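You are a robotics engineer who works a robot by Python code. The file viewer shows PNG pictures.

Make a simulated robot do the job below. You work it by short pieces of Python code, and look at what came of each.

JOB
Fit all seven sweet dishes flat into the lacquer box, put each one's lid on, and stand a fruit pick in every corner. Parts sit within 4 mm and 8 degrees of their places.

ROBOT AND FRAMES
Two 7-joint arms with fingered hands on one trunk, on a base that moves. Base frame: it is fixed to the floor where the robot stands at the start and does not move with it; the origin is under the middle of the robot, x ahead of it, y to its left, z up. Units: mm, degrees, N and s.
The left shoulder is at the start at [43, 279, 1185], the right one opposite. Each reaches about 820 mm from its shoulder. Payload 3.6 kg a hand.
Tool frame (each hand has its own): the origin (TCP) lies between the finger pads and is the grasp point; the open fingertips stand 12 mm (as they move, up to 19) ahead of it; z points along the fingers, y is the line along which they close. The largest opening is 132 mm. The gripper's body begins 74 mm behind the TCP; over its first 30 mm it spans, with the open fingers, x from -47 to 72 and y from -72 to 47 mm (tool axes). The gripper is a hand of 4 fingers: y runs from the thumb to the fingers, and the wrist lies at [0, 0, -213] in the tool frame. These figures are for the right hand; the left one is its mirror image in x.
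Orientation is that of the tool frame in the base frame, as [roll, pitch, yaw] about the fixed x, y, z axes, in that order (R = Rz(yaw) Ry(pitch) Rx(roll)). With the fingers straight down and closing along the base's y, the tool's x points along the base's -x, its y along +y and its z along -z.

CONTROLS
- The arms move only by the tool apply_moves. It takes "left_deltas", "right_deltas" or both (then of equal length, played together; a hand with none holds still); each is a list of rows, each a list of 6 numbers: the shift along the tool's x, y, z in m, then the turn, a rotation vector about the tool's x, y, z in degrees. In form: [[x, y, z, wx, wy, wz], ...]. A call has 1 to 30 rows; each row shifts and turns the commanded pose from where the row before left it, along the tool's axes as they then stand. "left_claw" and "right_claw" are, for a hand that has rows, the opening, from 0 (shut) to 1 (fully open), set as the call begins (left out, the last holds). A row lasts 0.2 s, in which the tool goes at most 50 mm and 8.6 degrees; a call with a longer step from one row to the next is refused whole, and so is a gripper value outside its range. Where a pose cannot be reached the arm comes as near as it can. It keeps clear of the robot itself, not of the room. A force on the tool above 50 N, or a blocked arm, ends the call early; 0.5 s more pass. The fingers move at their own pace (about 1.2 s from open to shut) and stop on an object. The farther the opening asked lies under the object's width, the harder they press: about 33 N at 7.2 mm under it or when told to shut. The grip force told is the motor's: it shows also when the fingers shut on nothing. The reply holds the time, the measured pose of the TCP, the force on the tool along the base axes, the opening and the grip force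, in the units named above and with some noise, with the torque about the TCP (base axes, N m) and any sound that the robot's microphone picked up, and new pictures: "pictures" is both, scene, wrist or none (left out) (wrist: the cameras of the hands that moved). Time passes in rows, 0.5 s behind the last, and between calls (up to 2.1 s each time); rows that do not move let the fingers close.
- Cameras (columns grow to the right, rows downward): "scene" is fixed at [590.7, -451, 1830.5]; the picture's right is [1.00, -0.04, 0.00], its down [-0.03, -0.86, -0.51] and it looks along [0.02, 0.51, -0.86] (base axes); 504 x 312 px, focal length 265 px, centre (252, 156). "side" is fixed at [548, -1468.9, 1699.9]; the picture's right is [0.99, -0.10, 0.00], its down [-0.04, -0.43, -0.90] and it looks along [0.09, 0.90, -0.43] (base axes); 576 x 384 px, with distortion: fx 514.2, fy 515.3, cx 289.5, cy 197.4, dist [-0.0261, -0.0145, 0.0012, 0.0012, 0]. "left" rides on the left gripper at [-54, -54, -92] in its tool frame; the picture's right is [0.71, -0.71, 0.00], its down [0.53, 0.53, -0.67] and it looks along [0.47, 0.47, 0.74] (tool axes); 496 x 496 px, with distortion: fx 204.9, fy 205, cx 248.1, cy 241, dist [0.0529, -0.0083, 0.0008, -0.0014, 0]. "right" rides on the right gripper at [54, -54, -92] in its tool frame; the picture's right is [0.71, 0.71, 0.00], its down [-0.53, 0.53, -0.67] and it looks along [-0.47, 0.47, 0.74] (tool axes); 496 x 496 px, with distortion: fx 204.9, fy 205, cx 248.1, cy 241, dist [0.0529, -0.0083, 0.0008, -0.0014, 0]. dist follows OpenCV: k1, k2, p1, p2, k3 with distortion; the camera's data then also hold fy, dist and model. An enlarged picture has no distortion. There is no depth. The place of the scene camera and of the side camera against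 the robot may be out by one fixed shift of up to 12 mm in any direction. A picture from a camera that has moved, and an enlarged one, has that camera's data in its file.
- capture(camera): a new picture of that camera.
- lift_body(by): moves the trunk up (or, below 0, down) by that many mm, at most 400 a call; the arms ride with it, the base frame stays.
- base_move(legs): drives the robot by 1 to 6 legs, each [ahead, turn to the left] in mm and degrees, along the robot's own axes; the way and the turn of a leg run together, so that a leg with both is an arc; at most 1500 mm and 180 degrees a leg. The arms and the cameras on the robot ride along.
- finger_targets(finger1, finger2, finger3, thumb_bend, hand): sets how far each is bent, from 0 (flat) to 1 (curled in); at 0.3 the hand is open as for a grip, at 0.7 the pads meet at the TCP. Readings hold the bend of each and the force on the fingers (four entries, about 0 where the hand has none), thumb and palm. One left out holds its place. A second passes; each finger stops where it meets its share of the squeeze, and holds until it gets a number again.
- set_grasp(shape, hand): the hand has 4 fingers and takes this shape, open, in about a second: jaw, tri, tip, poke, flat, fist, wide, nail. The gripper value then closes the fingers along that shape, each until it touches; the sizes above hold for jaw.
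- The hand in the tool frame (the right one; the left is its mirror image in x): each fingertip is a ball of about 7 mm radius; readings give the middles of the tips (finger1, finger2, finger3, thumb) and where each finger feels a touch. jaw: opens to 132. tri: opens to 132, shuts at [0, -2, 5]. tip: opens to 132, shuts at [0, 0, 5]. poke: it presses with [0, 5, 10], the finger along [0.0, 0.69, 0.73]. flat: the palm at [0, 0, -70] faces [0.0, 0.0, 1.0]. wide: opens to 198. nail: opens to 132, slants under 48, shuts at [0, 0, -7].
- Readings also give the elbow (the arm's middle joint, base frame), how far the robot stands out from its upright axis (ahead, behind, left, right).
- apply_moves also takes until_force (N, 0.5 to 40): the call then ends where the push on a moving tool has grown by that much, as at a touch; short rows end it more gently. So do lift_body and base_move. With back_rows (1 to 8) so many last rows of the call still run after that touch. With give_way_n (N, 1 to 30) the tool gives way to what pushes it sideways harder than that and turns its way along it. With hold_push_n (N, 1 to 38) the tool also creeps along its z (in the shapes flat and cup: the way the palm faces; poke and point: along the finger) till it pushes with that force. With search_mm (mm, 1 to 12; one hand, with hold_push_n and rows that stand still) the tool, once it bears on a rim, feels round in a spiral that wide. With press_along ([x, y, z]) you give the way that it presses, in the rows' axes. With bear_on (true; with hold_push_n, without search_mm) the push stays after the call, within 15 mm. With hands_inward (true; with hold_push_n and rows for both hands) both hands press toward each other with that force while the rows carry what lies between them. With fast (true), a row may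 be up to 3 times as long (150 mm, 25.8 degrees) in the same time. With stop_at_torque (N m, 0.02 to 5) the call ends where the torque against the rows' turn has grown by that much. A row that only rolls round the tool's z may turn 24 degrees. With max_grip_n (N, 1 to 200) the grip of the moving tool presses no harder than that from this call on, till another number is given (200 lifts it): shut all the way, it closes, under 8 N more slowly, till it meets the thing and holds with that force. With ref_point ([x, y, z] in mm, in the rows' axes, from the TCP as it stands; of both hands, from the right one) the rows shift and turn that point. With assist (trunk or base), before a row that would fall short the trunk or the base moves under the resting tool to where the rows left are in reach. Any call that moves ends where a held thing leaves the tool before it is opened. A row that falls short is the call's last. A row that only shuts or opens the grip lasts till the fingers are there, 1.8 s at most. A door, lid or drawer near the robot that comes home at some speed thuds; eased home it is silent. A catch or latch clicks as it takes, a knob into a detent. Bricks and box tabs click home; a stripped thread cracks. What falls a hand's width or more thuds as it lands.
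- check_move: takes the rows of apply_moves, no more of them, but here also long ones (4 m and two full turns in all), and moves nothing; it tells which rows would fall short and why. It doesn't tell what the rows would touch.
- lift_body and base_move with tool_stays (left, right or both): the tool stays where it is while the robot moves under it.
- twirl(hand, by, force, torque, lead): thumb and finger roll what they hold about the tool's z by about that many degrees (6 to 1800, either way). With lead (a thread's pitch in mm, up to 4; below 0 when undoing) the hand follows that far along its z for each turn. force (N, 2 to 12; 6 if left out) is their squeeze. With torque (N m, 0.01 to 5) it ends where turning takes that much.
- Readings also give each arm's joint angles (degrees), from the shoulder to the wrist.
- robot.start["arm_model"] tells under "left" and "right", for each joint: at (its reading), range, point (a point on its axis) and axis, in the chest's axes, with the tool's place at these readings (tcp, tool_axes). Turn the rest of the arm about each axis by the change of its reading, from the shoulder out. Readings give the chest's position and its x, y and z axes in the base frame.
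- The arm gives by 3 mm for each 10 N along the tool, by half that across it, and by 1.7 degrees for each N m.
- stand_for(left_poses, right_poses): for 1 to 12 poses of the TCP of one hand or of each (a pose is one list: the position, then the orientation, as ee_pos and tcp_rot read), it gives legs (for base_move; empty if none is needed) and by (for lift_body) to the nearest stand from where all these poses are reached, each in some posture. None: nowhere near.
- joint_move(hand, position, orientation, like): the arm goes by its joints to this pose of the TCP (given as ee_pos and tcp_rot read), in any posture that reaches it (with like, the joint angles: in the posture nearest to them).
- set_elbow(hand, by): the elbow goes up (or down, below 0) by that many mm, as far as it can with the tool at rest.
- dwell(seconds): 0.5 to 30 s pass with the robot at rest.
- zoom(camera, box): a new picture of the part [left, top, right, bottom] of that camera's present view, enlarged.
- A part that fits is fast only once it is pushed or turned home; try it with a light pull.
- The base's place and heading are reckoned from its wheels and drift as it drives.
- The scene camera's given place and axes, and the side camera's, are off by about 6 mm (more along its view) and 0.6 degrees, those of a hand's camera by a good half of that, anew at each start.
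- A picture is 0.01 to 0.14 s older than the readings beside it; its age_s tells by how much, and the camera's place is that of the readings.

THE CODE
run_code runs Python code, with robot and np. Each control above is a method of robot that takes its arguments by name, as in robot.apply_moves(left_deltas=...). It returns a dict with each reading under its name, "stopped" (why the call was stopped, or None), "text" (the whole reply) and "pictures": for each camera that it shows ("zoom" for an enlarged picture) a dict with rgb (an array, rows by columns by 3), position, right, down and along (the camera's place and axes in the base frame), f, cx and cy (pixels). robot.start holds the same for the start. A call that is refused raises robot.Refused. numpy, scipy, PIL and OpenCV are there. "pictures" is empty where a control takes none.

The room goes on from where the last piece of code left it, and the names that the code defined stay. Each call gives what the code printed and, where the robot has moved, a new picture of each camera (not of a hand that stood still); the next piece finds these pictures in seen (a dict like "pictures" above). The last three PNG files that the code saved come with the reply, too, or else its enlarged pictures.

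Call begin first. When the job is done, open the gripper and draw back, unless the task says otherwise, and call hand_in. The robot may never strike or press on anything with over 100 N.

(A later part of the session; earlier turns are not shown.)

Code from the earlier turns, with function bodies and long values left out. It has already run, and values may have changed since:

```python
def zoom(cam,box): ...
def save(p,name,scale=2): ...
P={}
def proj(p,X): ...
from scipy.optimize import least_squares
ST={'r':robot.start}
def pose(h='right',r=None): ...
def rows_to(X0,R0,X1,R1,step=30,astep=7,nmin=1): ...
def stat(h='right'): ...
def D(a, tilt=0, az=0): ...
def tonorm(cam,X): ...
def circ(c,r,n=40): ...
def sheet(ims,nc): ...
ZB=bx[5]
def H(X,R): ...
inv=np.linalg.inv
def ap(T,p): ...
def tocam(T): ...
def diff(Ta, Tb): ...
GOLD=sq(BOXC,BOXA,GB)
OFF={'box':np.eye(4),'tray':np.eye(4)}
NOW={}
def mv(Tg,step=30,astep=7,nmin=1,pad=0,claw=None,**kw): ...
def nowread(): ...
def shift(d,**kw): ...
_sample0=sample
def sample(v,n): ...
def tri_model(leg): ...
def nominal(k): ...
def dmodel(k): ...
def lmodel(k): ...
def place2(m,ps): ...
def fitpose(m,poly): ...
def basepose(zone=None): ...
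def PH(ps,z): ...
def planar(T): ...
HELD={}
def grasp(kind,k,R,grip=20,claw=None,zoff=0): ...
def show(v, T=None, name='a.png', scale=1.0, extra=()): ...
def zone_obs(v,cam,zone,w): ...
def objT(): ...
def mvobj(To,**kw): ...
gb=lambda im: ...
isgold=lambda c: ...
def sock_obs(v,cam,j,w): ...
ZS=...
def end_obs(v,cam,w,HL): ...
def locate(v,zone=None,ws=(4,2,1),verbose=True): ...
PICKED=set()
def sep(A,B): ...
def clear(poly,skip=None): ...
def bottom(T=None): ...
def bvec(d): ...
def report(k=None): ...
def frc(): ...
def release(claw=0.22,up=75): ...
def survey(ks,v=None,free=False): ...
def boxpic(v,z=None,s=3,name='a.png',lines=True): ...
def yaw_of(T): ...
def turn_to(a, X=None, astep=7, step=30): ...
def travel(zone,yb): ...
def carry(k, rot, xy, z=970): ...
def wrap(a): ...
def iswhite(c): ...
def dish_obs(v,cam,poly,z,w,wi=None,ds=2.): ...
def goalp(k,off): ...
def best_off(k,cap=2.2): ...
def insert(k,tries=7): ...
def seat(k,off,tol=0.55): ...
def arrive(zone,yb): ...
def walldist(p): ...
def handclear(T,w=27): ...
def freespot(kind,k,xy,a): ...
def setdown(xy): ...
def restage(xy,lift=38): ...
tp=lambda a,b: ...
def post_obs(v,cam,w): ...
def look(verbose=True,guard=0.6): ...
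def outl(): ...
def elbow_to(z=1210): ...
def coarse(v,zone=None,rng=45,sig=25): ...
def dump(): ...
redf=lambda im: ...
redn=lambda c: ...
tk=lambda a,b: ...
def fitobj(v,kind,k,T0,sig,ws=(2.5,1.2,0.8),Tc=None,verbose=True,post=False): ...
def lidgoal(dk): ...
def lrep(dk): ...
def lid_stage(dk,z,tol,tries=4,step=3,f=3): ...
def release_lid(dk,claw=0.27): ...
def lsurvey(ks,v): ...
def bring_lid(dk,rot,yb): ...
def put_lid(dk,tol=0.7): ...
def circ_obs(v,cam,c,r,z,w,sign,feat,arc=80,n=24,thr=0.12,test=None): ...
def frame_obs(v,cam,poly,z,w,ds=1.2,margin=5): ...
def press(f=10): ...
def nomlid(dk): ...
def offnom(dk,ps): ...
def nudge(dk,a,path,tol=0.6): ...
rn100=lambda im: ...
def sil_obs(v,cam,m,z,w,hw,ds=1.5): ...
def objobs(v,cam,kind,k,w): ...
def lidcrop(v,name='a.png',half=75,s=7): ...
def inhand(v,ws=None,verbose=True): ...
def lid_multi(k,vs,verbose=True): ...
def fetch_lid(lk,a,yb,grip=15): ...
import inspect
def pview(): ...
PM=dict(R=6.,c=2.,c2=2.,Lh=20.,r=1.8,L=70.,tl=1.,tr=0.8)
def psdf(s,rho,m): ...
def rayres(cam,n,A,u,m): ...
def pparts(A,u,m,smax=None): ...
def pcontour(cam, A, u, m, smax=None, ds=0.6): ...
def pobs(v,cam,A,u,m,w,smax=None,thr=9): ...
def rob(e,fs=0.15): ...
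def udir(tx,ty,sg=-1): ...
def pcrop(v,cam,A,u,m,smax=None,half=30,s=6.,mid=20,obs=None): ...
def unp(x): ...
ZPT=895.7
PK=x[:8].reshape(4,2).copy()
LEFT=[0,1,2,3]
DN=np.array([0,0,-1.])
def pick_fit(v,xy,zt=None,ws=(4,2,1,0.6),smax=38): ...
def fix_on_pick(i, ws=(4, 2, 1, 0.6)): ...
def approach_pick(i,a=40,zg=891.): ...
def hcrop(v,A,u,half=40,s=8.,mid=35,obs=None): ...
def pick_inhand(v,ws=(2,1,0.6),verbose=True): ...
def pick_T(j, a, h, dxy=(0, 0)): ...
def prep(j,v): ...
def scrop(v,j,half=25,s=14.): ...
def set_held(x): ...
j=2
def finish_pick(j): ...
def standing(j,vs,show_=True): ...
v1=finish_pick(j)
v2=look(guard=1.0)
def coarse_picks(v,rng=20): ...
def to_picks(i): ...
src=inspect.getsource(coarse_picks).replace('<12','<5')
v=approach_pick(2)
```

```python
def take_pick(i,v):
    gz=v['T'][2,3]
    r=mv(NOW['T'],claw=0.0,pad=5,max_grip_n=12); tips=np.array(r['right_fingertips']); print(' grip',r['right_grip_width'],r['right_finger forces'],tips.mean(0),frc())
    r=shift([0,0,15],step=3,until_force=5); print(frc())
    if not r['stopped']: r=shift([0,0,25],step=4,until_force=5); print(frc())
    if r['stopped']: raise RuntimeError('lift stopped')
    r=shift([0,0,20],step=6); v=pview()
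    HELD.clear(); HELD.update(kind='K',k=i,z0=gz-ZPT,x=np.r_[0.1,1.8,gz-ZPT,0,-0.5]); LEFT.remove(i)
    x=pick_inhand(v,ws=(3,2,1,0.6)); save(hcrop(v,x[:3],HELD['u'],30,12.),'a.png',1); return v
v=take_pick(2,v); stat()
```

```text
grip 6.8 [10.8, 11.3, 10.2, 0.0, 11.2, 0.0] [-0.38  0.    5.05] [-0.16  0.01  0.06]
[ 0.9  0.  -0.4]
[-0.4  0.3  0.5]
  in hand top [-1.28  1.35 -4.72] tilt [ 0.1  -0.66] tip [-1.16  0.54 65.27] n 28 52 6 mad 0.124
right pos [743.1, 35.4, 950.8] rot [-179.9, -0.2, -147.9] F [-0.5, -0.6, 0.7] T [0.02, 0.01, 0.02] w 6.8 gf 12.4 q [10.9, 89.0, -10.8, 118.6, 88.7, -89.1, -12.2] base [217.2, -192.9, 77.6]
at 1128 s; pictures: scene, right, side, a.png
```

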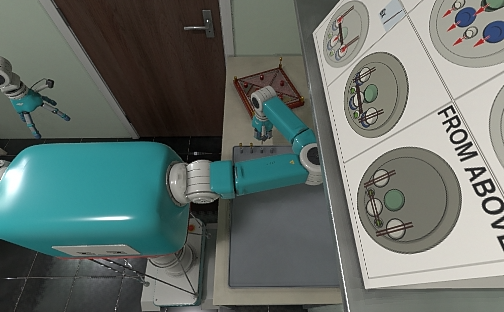

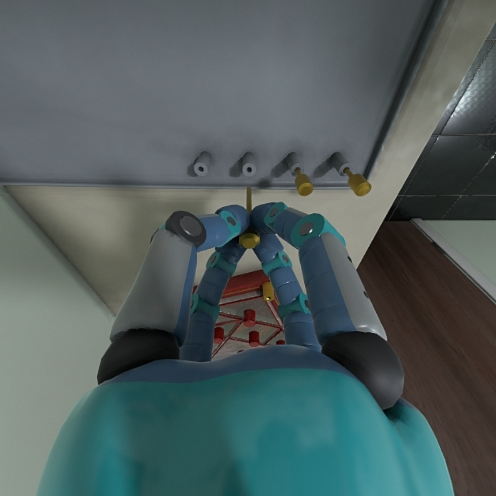

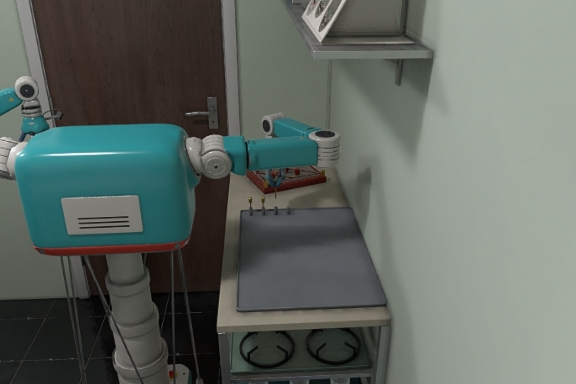

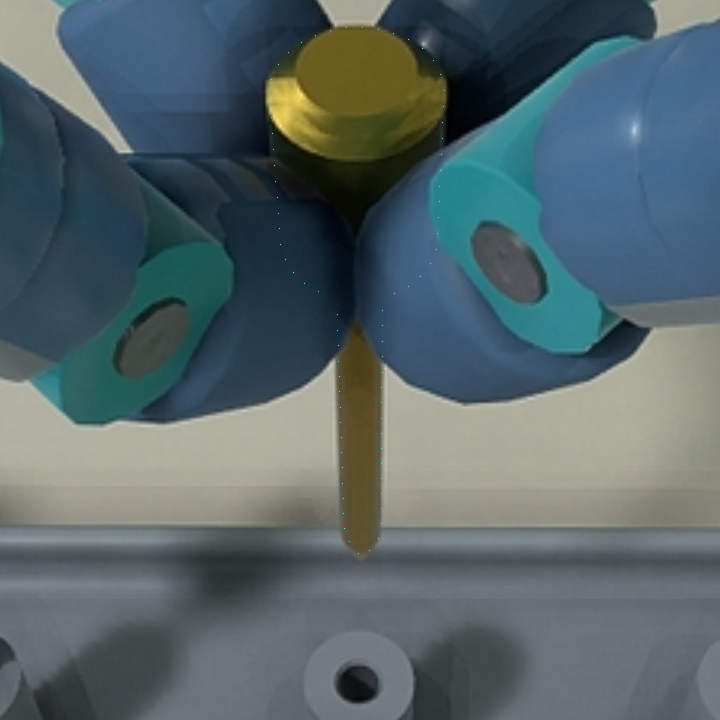

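```python
HELD['z0']=-5.4; pick_inhand(v)
def to_socket(j,a,yb):
    shift([0,0,1005-NOW['T'][2,3]]); turn_to(40,[715,125,1005])
    v=arrive('box',yb); show(v,extra=outl()+[circ([*g,ZS],8) for g in GOLD],name='c.png',scale=0.7)
    T=pick_T(j,a,65); turn_to(a,T[:3,3]); v=look(guard=1.0); prep(j,v)
    mv(pick_T(j,a,15),step=12,until_force=3); v=look(guard=1.0); prep(j,v); ims=[scrop(v,j,20,12.)]
    mv(pick_T(j,a,4),step=4,until_force=2.5); v=look(guard=1.0); e,at=prep(j,v); ims.append(scrop(v,j,20,12.))
    save(sheet(ims,2),'a.png',1); stat(); return v
j=3;a=106
v=to_socket(j,a,170)
```

```text
in hand top [-0.79  0.85 -5.4 ] tilt [-0.13 -0.44] tip [-0.95  0.32 64.6 ] n 28 49 4 mad 0.122
 drove 338 turn 0.0
 coarse (706.4429987185496, -0.5, 2, -6)
 loc box 174 [1] 2 mad 0.017 d [-0.26 -0.51  1.2  -0.1 ] sd [0.4  0.22 0.15 0.02] TCP [ 736.9   471.37 1004.52]
 base [220.94 177.81  86.01] gap 64 dh 0.9
 loc 118 mad 0.017 sd [0.38 0.35 0.58]
  tip-socket [ 0.85  0.73 65.58] at mouth [0.85 0.73] lean [0.48 0.17] F [-0.36  0.26 -0.05]
 loc 110 mad 0.016 sd [0.32 0.29 0.49]
  tip-socket [-0.49  0.51 14.29] at mouth [-0.49  0.51] lean [-0.07  0.07] F [-0.44 -0.14  0.09]
 loc 107 mad 0.017 sd [0.31 0.28 0.49]
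  tip-socket [ 0.21 -0.65  3.87] at mouth [ 0.21 -0.65] lean [-0.11  0.03] F [ 0.22 -0.21 -0.07]
right pos [721.4, 476.2, 938.6] rot [179.8, -0.2, -82.4] F [-1.2, 0.4, -0.8] T [-0.01, -0.01, 0.0] w 7.4 gf 11.8 q [46.1, 69.4, -40.8, 111.1, 81.5, -95.9, -63.1] base [289.7, 142.5, 77.6]
at 1141 s; pictures: scene, right, left, side, c.png, a.png
```

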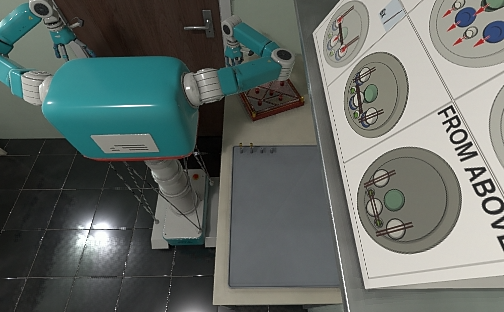

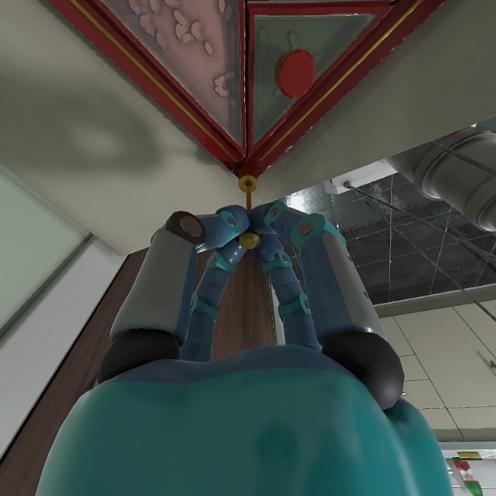

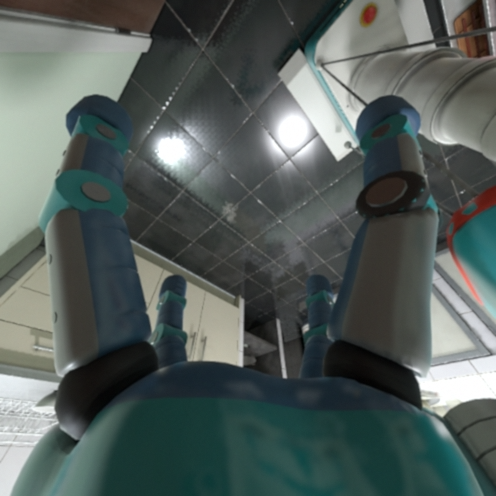

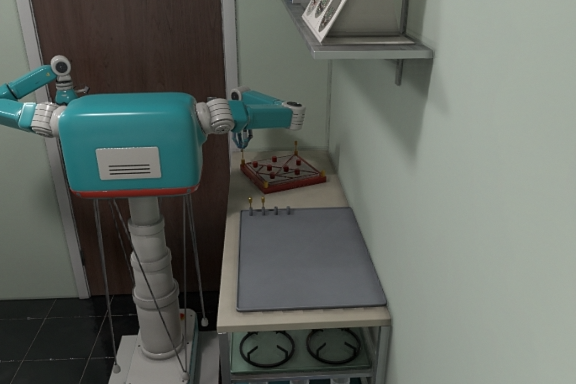

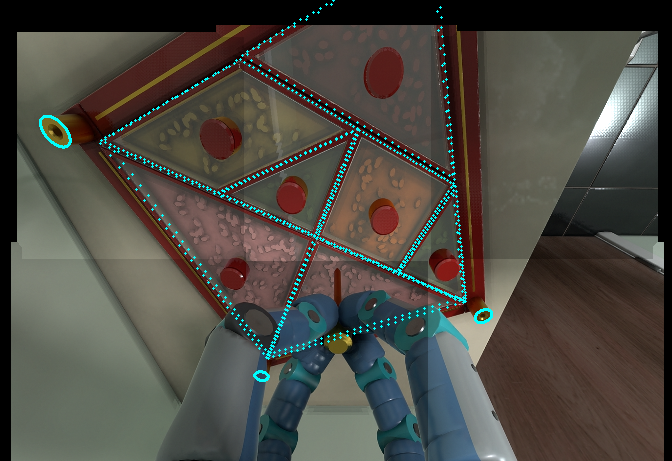

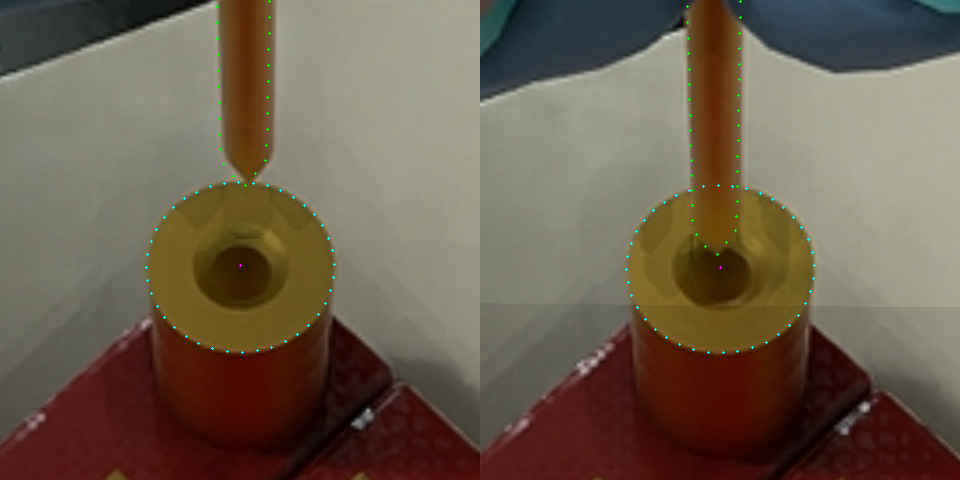

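```python
def insert(j,a,a2):
    r=mv(pick_T(j,a,-10),step=2,until_force=2.5); v=look(guard=1.0); e,at=prep(j,v)
    if r['stopped']: save(scrop(v,j),'a.png',1); return False
    r=mv(pick_T(j,a,-30),step=1.5,until_force=2.5); v=look(guard=1.0); e,at=prep(j,v)
    if not r['stopped'] or abs(e[2]+24.3)>2: save(scrop(v,j),'a.png',1); return False
    v1=finish_pick(j); turn_to(a2); v2=look(guard=1.0); save(sheet(standing(j,[v1,v2]),2),'a.png',1); return True
print(insert(j,a,50))
```

```text
loc 90 mad 0.017 sd [0.35 0.29 0.62]
  tip-socket [ -0.76   0.5  -10.45] at mouth [-0.76  0.5 ] lean [ 0.01 -0.01] F [ 0.25  0.33 -0.24]
STOPPED: stopped in row 13 (right hand): the force on the tool changed by as much as was asked; the commanded pose now lies on the row's line, as far along as the tool got
 loc 84 mad 0.011 sd [0.37 0.29 0.65]
  tip-socket [ -0.56   0.87 -25.37] at mouth [-0.57  0.82] lean [0.02 0.12] F [-0.03  0.09  2.4 ]
STOPPED: stopped in row 5 (right hand): the force on the tool changed by as much as was asked; the commanded pose now lies on the row's line, as far along as the tool got
 push: sank 0.0 [ 0.7 -0.9  1.7] []
 open 27.1 [-0.13  0.14  0.82]
 loc 87 mad 0.019 sd [0.37 0.3  0.68]
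 loc 115 mad 0.012 sd [0.25 0.26 0.36]
  pick in socket 3 [79, 44] top off [-1.71 -3.35] top z - (rim+70) 0.01 lean [1.31 3.74]
True
at 1155 s; pictures: scene, right, side, a.png
```

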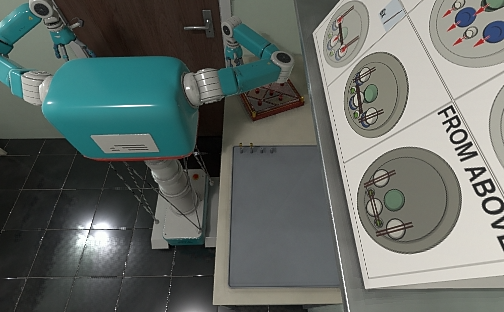

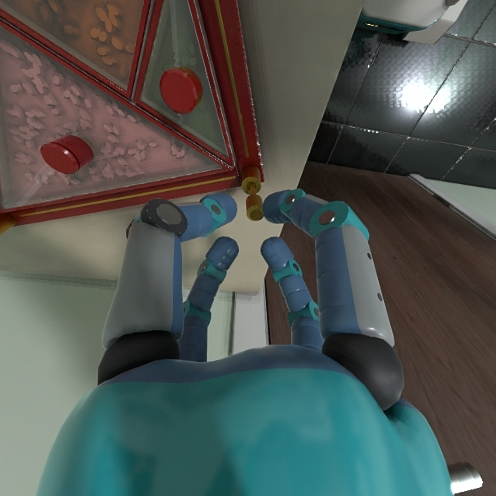

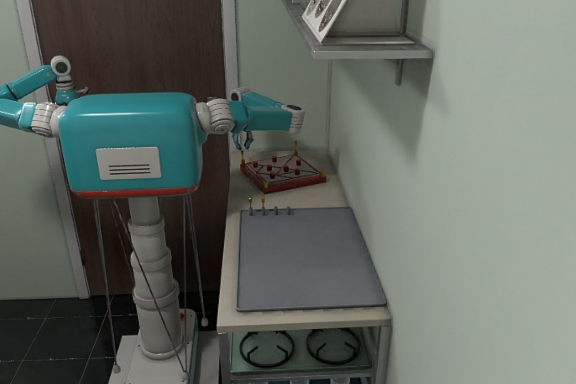

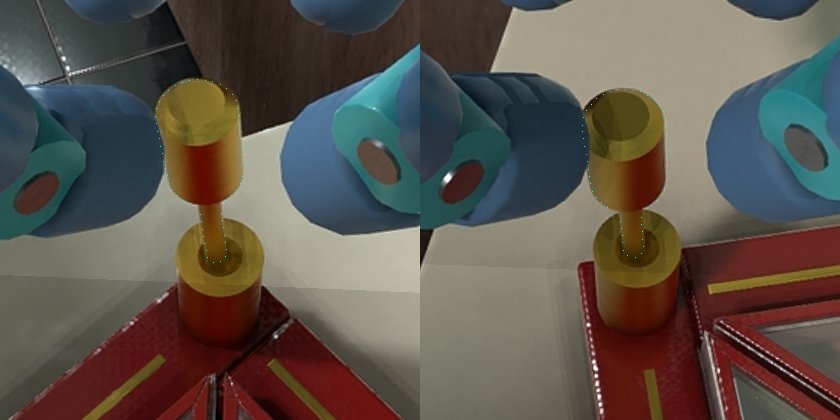

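```python
def straighten(j,a):
    Tg=H([*GOLD[j],ZB+70-5],D(a))
    mv(H([*GOLD[j],ZB+70+18],D(a)),claw=0.22,step=10); v=look(guard=1.0,verbose=False)
    for k in range(5):
        r=mv(Tg,step=4,until_force=2.5); v=look(guard=1.0,verbose=False); e=v['T'][:3,3]-Tg[:3,3]; print('  TCP off',e,frc())
        if r['stopped']: return v
        if np.hypot(*e[:2])<0.6 and abs(e[2])<2: break
    r=mv(NOW['T'],claw=0.0,pad=8,max_grip_n=3); print('  grip',r['right_grip_width'],r['right_finger forces'],np.array(r['right_fingertips']).mean(0),frc())
    v=look(guard=1.0,verbose=False); ims=standing(j,[v])
    mv(NOW['T'],claw=0.2,pad=3); v=look(guard=1.0,verbose=False); ims+=standing(j,[v])
    shift([0,0,25],step=5,until_force=3); v1=look(guard=1.0,verbose=False); ims+=standing(j,[v1]); save(sheet(ims,3),'a.png',1); return v1
v1=straighten(3,106)
```

```text
TCP off [ 0.03 -0.84 -0.56] [ 0.57 -0.03  0.4 ]
  TCP off [ 0.37 -0.3   0.34] [ 0.01 -0.17  0.23]
  grip 5.8 [3.6, 3.6, 2.4, 0.0, 3.5, 0.0] [-0.85  0.17  5.68] [-0.05 -0.01  0.32]
  pick in socket 3 [37] top off [-1.41  1.06] top z - (rim+70) -0.18 lean [ 2.06 -1.01]
  pick in socket 3 [92] top off [-0.94  0.92] top z - (rim+70) -0.13 lean [ 1.36 -0.71]
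  pick in socket 3 [84] top off [-1.72  1.37] top z - (rim+70) -1.93 lean [ 1.9  -0.88]
at 1169 s; pictures: scene, right, side, a.png
```

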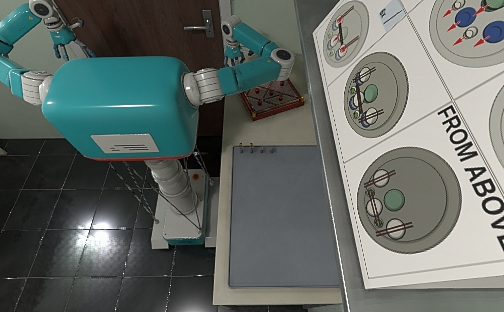

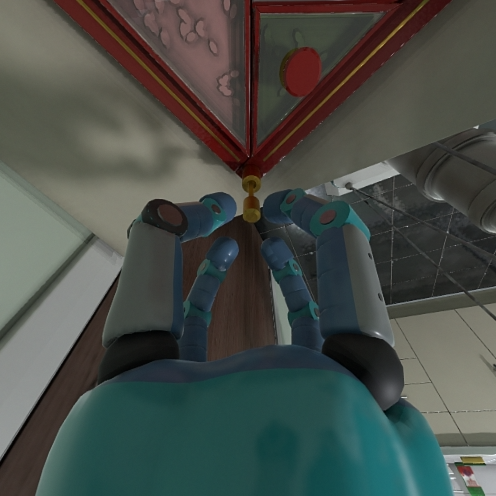

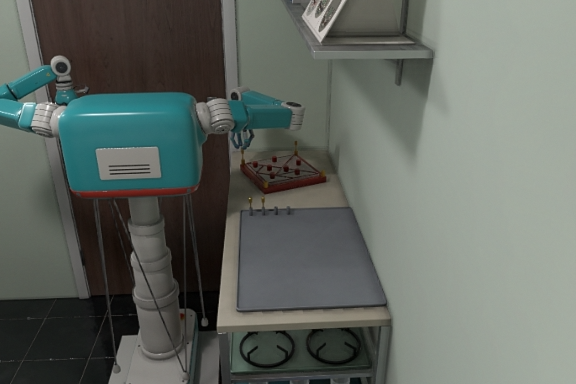

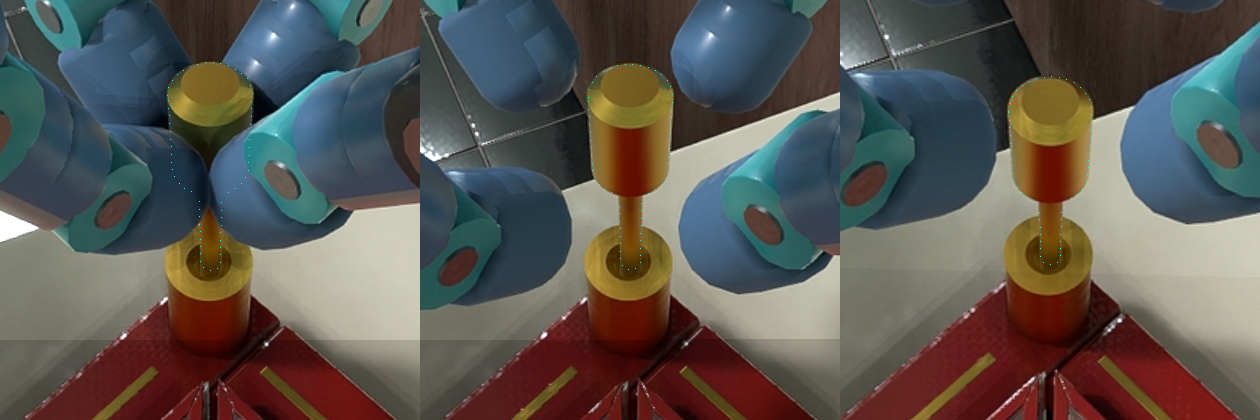

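```python
turn_to(40); v2=look(guard=1.0); ims=standing(3,[v1,v2]); save(sheet(ims,2),'b.png',1)
v=to_picks(1); stat()
save(pcrop(v,tocam(v['Tc']),np.r_[PK[1],ZPT],DN,PM,smax=42,half=40,s=6.),'a.png',1)
```

```text
loc 96 mad 0.016 sd [0.26 0.39 0.69]
  pick in socket 3 [81, 60] top off [-0.39  0.62] top z - (rim+70) -0.33 lean [0.55 0.01]
 loc 137 mad 0.028 sd [0.36 0.28 0.25]
 drove -345 turn -0.1
(array([ 197.82, -180.98,   86.21]), np.float64(56.632392639235775), np.float64(1.1139761038547107))
 coarse picks [ 1.5 -3. ] score 10.5
   0 [-0.28  0.76]
   1 [-0.27  0.9 ]
 pick 1 n 59 mad 0.039 shift [-0.3  -0.92] TCP-pick [ 1.23 -1.54 49.66]
 pick 1 n 70 mad 0.092 shift [0.9  1.13] TCP-pick [-0.63  0.46 19.98]
 pick 1 n 94 mad 0.084 shift [ 0.59 -1.16] TCP-pick [-0.51 -0.27 -3.84]
[0.17 0.09 0.15] [[ 20.7   0.3   5.1]
 [ -0.5  20.9   5.3]
 [-21.1   0.2   5.2]
 [  0.2 -20.9   5.7]] 27.8
right pos [696.6, 43.0, 891.1] rot [-179.9, -0.1, -148.5] F [0.2, -0.1, -0.3] T [0.0, -0.01, -0.06] w 27.8 gf 0.1 q [25.6, 85.1, -35.2, 120.6, 81.2, -81.4, -2.9] base [213.5, -205.3, 77.7]
at 1185 s; pictures: scene, right, left, side, b.png, a.png
```

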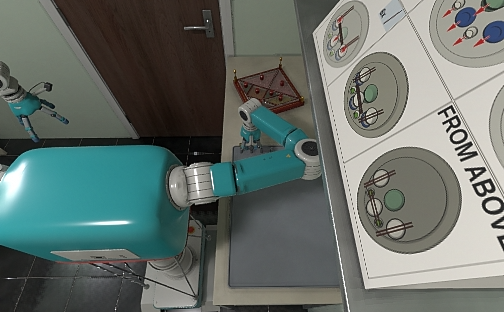

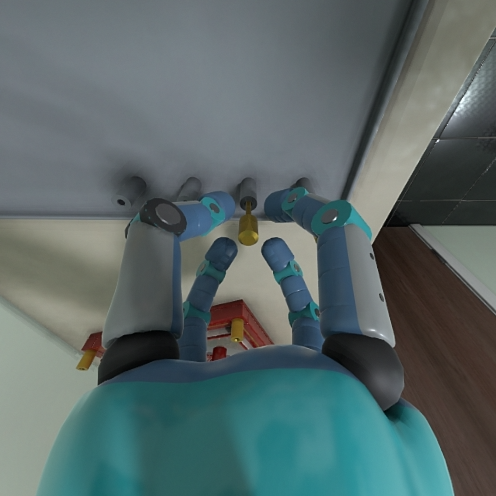

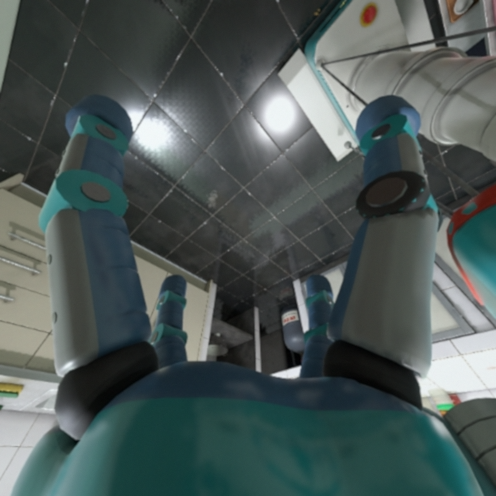

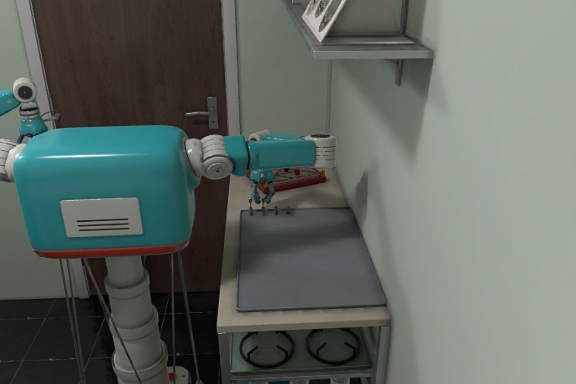

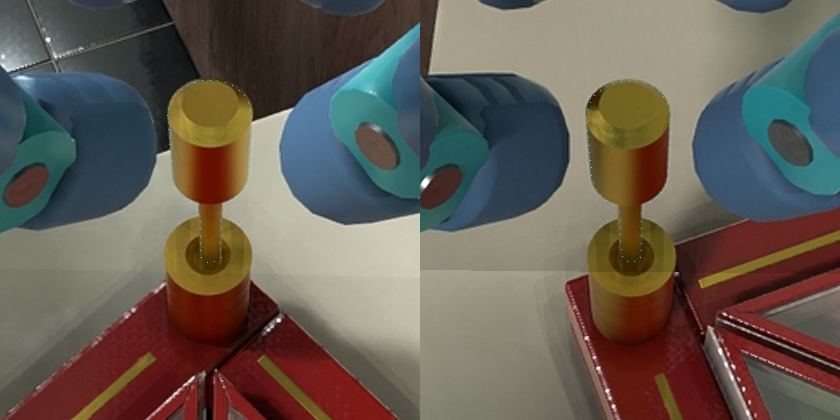

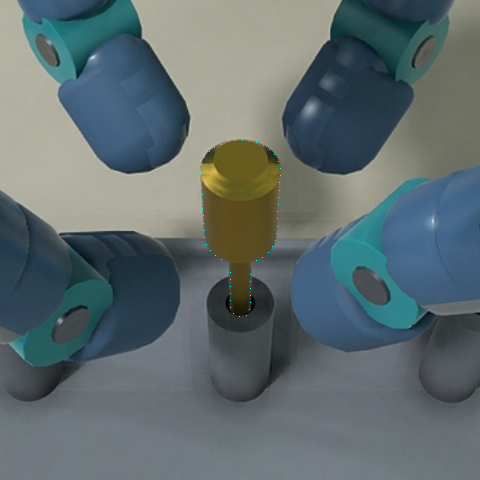

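```python
i=1; Rt=D(40,5,85.1); Tg=H(np.r_[PK[i],886.]-Rt@np.array([0,0,5.]),Rt)
for k in range(5):
    r=mv(Tg,step=3,astep=2,until_force=3); v=fix_on_pick(i,(2,1,0.6)); e=v['T'][:3,3]-Tg[:3,3]; print(e)
    if np.hypot(*e[:2])<0.7 and abs(e[2])<1.2: break
def take_pick(i,v):
    Ti=inv(v['T']); A=ap(Ti,[np.r_[PK[i],ZPT]])[0]; u=Ti[:3,:3]@DN
    r=mv(NOW['T'],claw=0.0,pad=5,max_grip_n=12); tips=np.array(r['right_fingertips']); print(' grip',r['right_grip_width'],r['right_finger forces'],tips.mean(0),frc())
    r=shift([0,0,15],step=3,until_force=5); print(frc())
    if not r['stopped']: r=shift([0,0,25],step=4,until_force=5); print(frc())
    if r['stopped']: raise RuntimeError('lift stopped')
    r=shift([0,0,20],step=6); v=pview()
    HELD.clear(); HELD.update(kind='K',k=i,z0=A[2]-0.3,x=np.r_[A[0],A[1]+1,A[2],57.3*u[:2]/u[2]]); LEFT.remove(i); print(' start',HELD['x'])
    x=pick_inhand(v,ws=(3,2,1,0.6)); save(hcrop(v,x[:3],HELD['u'],30,12.),'a.png',1); return v
v=take_pick(i,v); stat()
T=pick_T(1,-50,-24); print(handclear(T,10), handclear(T,28), T[:3,2])
```

```text
pick 1 n 104 mad 0.065 shift [-0.98  0.39] TCP-pick [ 0.11 -0.98 -5.74]
[ 0.15 -0.55 -1.02]
 grip 4.8 [8.2, 9.8, 9.5, 0.0, 12.3, 0.1] [-0.15  0.62  5.25] [ 0.49 -0.52  0.19]
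[ 0.5 -0.1 -0.3]
[-0.8  0.4 -0.4]
 start [-0.89  2.18 -5.63  3.49 -3.55]
  in hand top [-1.15  2.77 -5.91] tilt [ 3.79 -2.6 ] tip [ 3.46 -0.39 63.87] n 30 60 10 mad 0.148
right pos [698.4, 42.0, 949.5] rot [176.5, 3.6, -148.8] F [-0.4, 0.4, -0.5] T [0.0, 0.0, -0.01] w 3.9 gf 11.8 q [25.1, 94.0, -28.6, 126.2, 87.2, -78.7, -1.6] base [213.5, -205.3, 77.7]
{'tip': 45.9, 'dip': 37.0, 'knuckle': 27.0, 'palm': 18.6, 'wrist': 16.3, 'cam': 124.2} {'tip': 39.6, 'dip': 32.2, 'knuckle': 24.1, 'palm': 18.6, 'wrist': 16.3, 'cam': 124.2} [ 0.08 -0.02 -1.  ]
at 1193 s; pictures: scene, right, side, a.png
```

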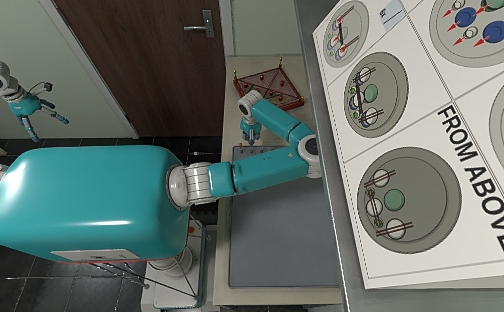

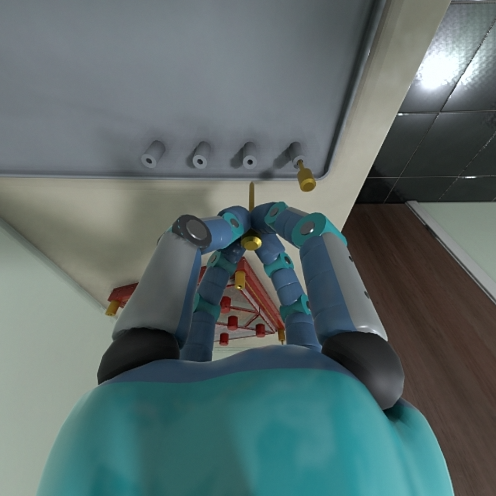

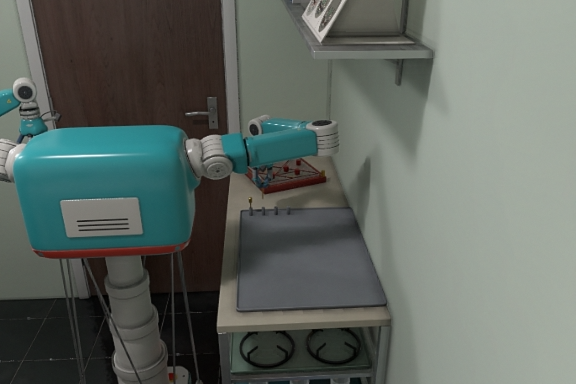

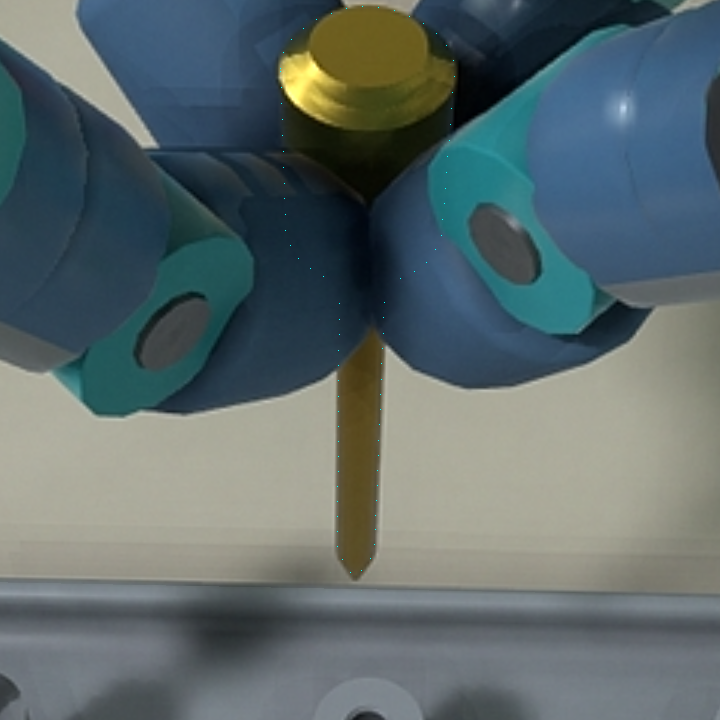

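```python
j=1;a=-50
shift([0,0,1005-NOW['T'][2,3]]); turn_to(40,[715,165,1005])
v=arrive('box',40); show(v,extra=outl()+[circ([*g,ZS],8) for g in GOLD],name='c.png',scale=0.7)
T=pick_T(j,a,60,(-60,0)); turn_to(a,T[:3,3]); mv(T); v=look(guard=1.0); prep(j,v); stat()
wl=np.array([[921+0.0857*(y+230),y,820.] for y in (200,650)])
show(v,extra=outl()+[circ([*g,ZS],8) for g in GOLD]+[wl])
el=ap(OFF['box'],[ST['r']['right_elbow']]); print('elbow W',el,walldist(el))
r=robot.check_move(right_deltas=rows_to(NOW['T'][:3,3],NOW['T'][:3,:3],pick_T(j,a,-24)[:3,3],pick_T(j,a,-24)[:3,:3])); print(r['text'][:400])
```

```text
drove 219 turn 0.0
 coarse (547.3442393883926, 0.0, 4, -3)
 loc box 194 [0, 1] 3 mad 0.024 d [ 0.23  0.06 -0.67  0.08] sd [0.36 0.25 0.21 0.02] TCP [ 727.62  385.89 1006.59]
 base [209.99  41.61  86.29] gap 64 dh 1.2
 loc 133 mad 0.020 sd [0.6  0.31 0.72]
  tip-socket [-61.08   0.28  59.88] at mouth [-61.08   0.28] lean [0.07 0.23] F [-0.09  0.11 -0.27]
right pos [946.0, 266.0, 994.6] rot [177.3, 3.6, 121.5] F [0.6, 0.3, 0.2] T [0.03, 0.02, 0.0] w 3.7 gf 12.3 q [33.7, 92.2, -30.7, 84.8, 90.0, -91.6, 49.2] base [261.6, 10.2, 77.7]
elbow W [[ 799.6   108.66 1203.8 ]] [149.88]
every row is in reach
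right fingertips at the last pose, as now bent (base frame): [[1003.0, 263.0, 904.0], [1018.0, 261.0, 905.0], [1013.0, 246.0, 906.0], [1001.0, 251.0, 904.0]]
at 1204 s; pictures: scene, right, left, side, c.png, a.png
```

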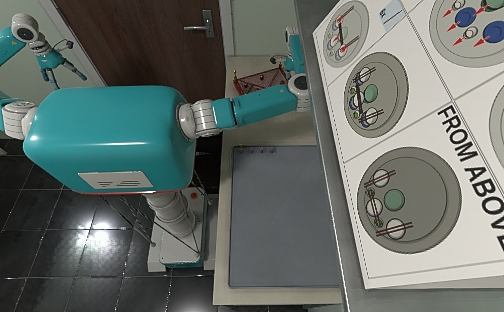

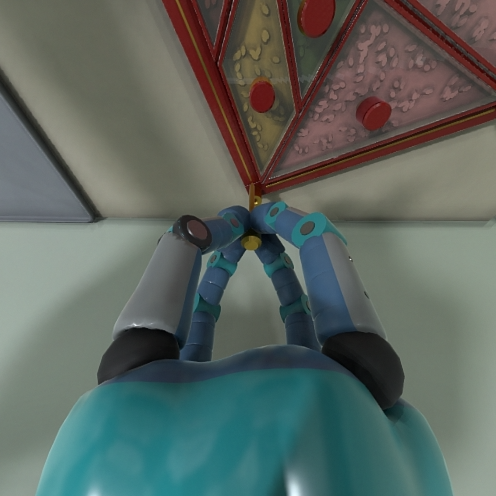

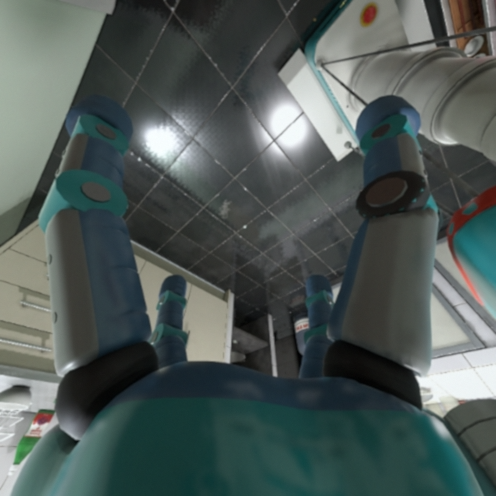

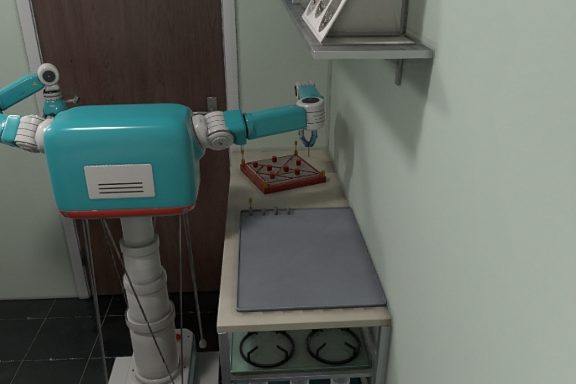

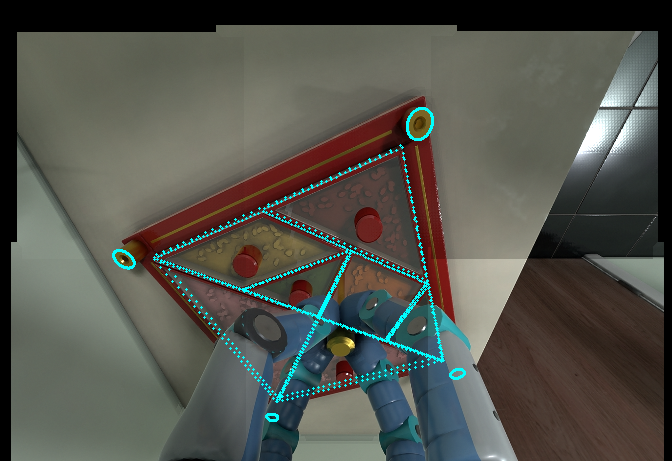

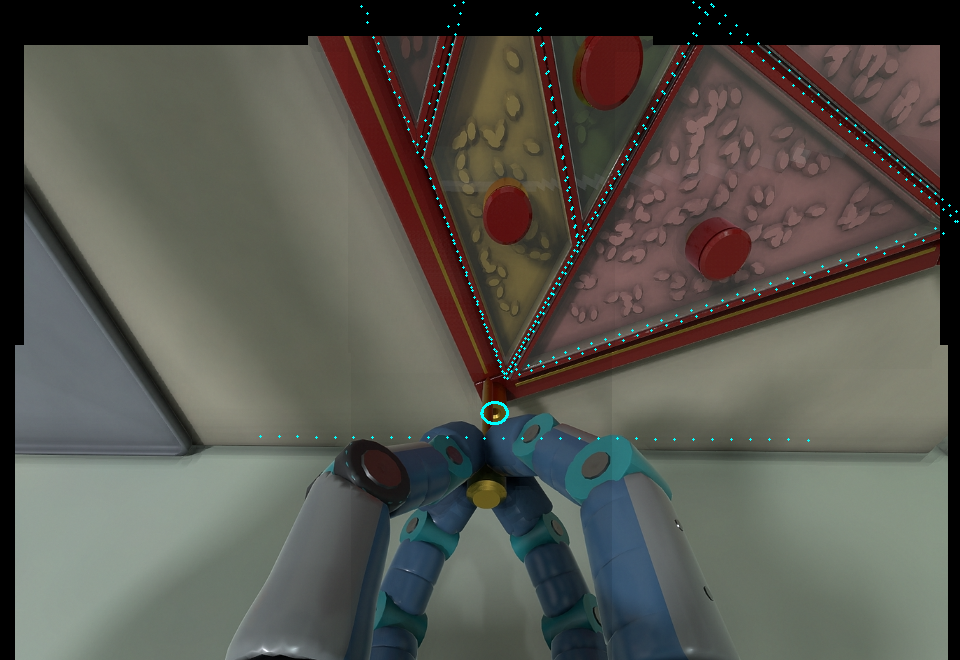

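```python
r=mv(pick_T(j,a,35),step=8,until_force=3); v=look(guard=1.0); prep(j,v)
if not r['stopped']:
    mv(pick_T(j,a,15),step=8,until_force=3); v=look(guard=1.0); prep(j,v); ims=[scrop(v,j,20,12.)]
    mv(pick_T(j,a,4),step=4,until_force=2.5); v=look(guard=1.0); e,at=prep(j,v); ims.append(scrop(v,j,20,12.))
    save(sheet(ims,2),'a.png',1); stat()
c=proj(P['sd'],[*GOLD[j],890])[0]+[-5,-9]; z1=zoom('side',[c[0]-24,c[1]-20,c[0]+24,c[1]+20]); save(z1['rgb'],'b.png',1.5)
```

```text
loc 116 mad 0.020 sd [0.39 0.3  0.52]
  tip-socket [ 0.89 -0.75 35.4 ] at mouth [ 0.89 -0.75] lean [-0.04 -0.12] F [-0.15 -0.04  0.01]
 loc 111 mad 0.021 sd [0.37 0.28 0.47]
  tip-socket [ 0.15 -0.93 14.98] at mouth [ 0.15 -0.93] lean [-0.06 -0.13] F [ 0.08 -0.24 -0.22]
 loc 105 mad 0.021 sd [0.37 0.26 0.48]
  tip-socket [-0.16 -0.43  4.02] at mouth [-0.16 -0.43] lean [-0.08 -0.17] F [-0.12  0.46 -0.2 ]
right pos [1007.3, 256.0, 937.1] rot [177.5, 3.9, 121.7] F [-0.1, -0.1, 0.4] T [0.0, 0.0, 0.04] w 4.0 gf 11.5 q [32.8, 85.6, -33.1, 68.6, 85.3, -87.0, 36.3] base [261.6, 10.2, 77.7]
at 1211 s; pictures: scene, right, side, a.png, b.png
```

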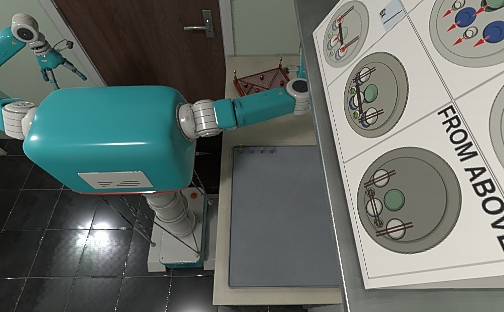

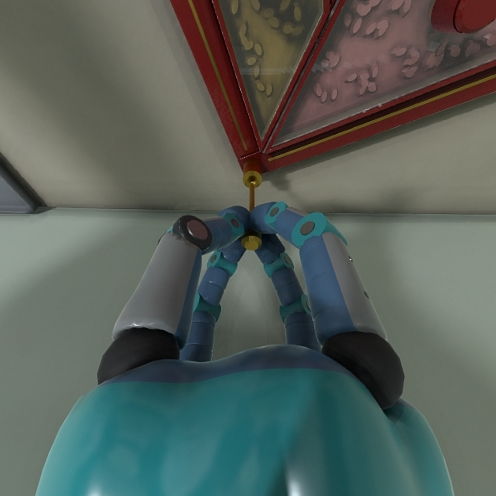

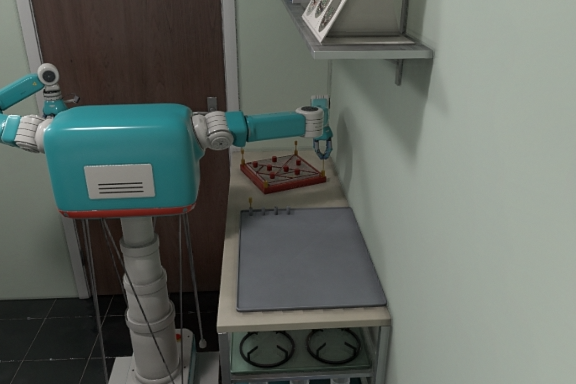

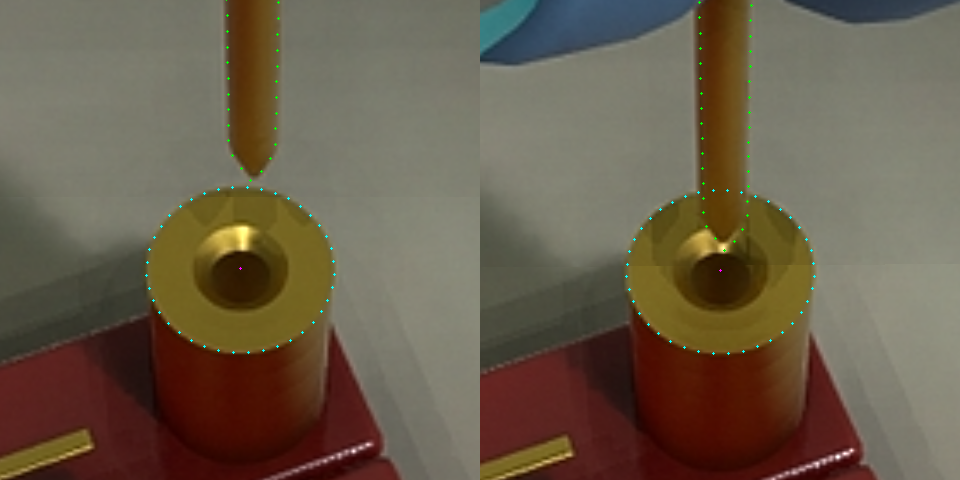

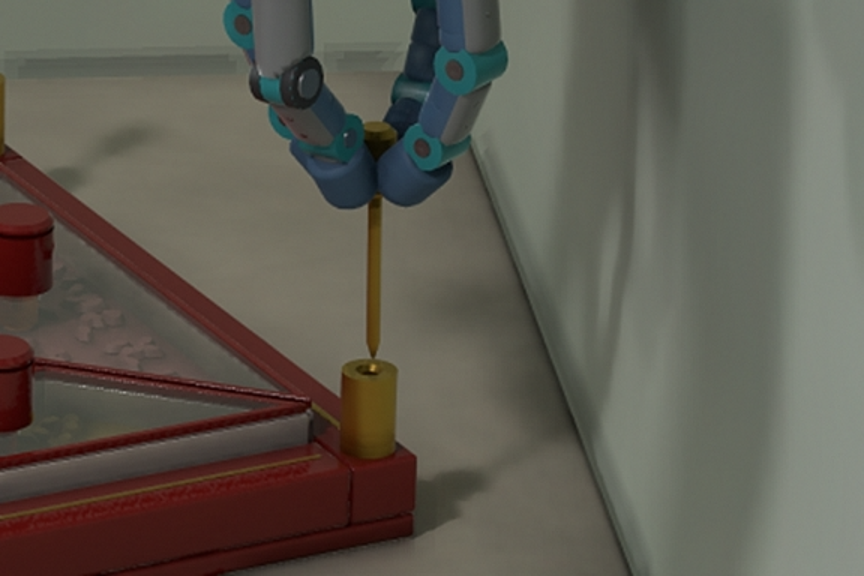

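```python
def finish_pick(j):
    z0=pose()[0][2]; r=shift([0,0,-2.5],step=0.5,until_force=4); print(' push: sank %.1f'%(z0-pose()[0][2]),frc())
    f=frc()[2]
    if f>1.5: shift([0,0,min(2,(f-0.5)*0.3)],step=1); print(' eased',frc())
    r=mv(NOW['T'],claw=0.0,pad=4,max_grip_n=3); print(' light grip',r['right_grip_width'],r['right_finger forces'],frc())
    mv(NOW['T'],claw=0.2,pad=3); HELD.clear(); PICKED.add(j); print(' open',ST['r']['right_grip_width'],frc())
    shift([0,0,25],step=5,until_force=3); v=look(guard=1.0); return v
dxy=(-0.6,0)
r=mv(pick_T(j,a,-10,dxy),step=2,until_force=2.5); v=look(guard=1.0); e,at=prep(j,v)
if not r['stopped']:
    r=mv(pick_T(j,a,-30,dxy),step=1.5,until_force=2.5); v=look(guard=1.0); e,at=prep(j,v)
    if r['stopped'] and abs(e[2]+24.3)<2.5:
        v1=finish_pick(j); shift([-10,0,15],step=10); 
        mv(H([GOLD[1][0]-50,GOLD[1][1]+5,955],D(10)),step=10); v2=look(guard=1.0); save(sheet(standing(j,[v1,v2]),2),'a.png',1)
c=proj(P['sd'],[*GOLD[j],890])[0]+[-5,-9]; z1=zoom('side',[c[0]-24,c[1]-20,c[0]+24,c[1]+20]); save(z1['rgb'],'b.png',1.5)
```

```text
loc 92 mad 0.022 sd [0.39 0.25 0.58]
  tip-socket [-0.4   0.95 -9.79] at mouth [-0.38  0.91] lean [-0.1   0.21] F [-0.74 -0.12  0.07]
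STOPPED: stopped in row 13 (right hand): the force on the tool changed by as much as was asked; the commanded pose now lies on the row's line, as far along as the tool got
 loc 80 mad 0.017 sd [0.48 0.24 0.7 ]
  tip-socket [ -0.84   1.46 -23.2 ] at mouth [-1.03  1.43] lean [0.48 0.08] F [-0.29  0.2   2.02]
 push: sank 0.2 [-0.9  0.3  4.6]
 eased [ 0.5 -0.3  3.2]
 light grip 3.4 [2.9, 4.4, 3.8, 0.0, 4.2, 0.1] [-0.42 -0.01  3.97]
 open 25.7 [-0.08 -0.03  0.62]
 loc 85 mad 0.018 sd [0.45 0.27 0.7 ]
 loc 52 mad 0.008 sd [0.48 0.37 0.8 ]
  pick in socket 1 [81, 0] top off [-2.65  1.3 ] top z - (rim+70) -1.12 lean [ 3.21 -1.36]
at 1229 s; pictures: scene, right, side, a.png, b.png
```

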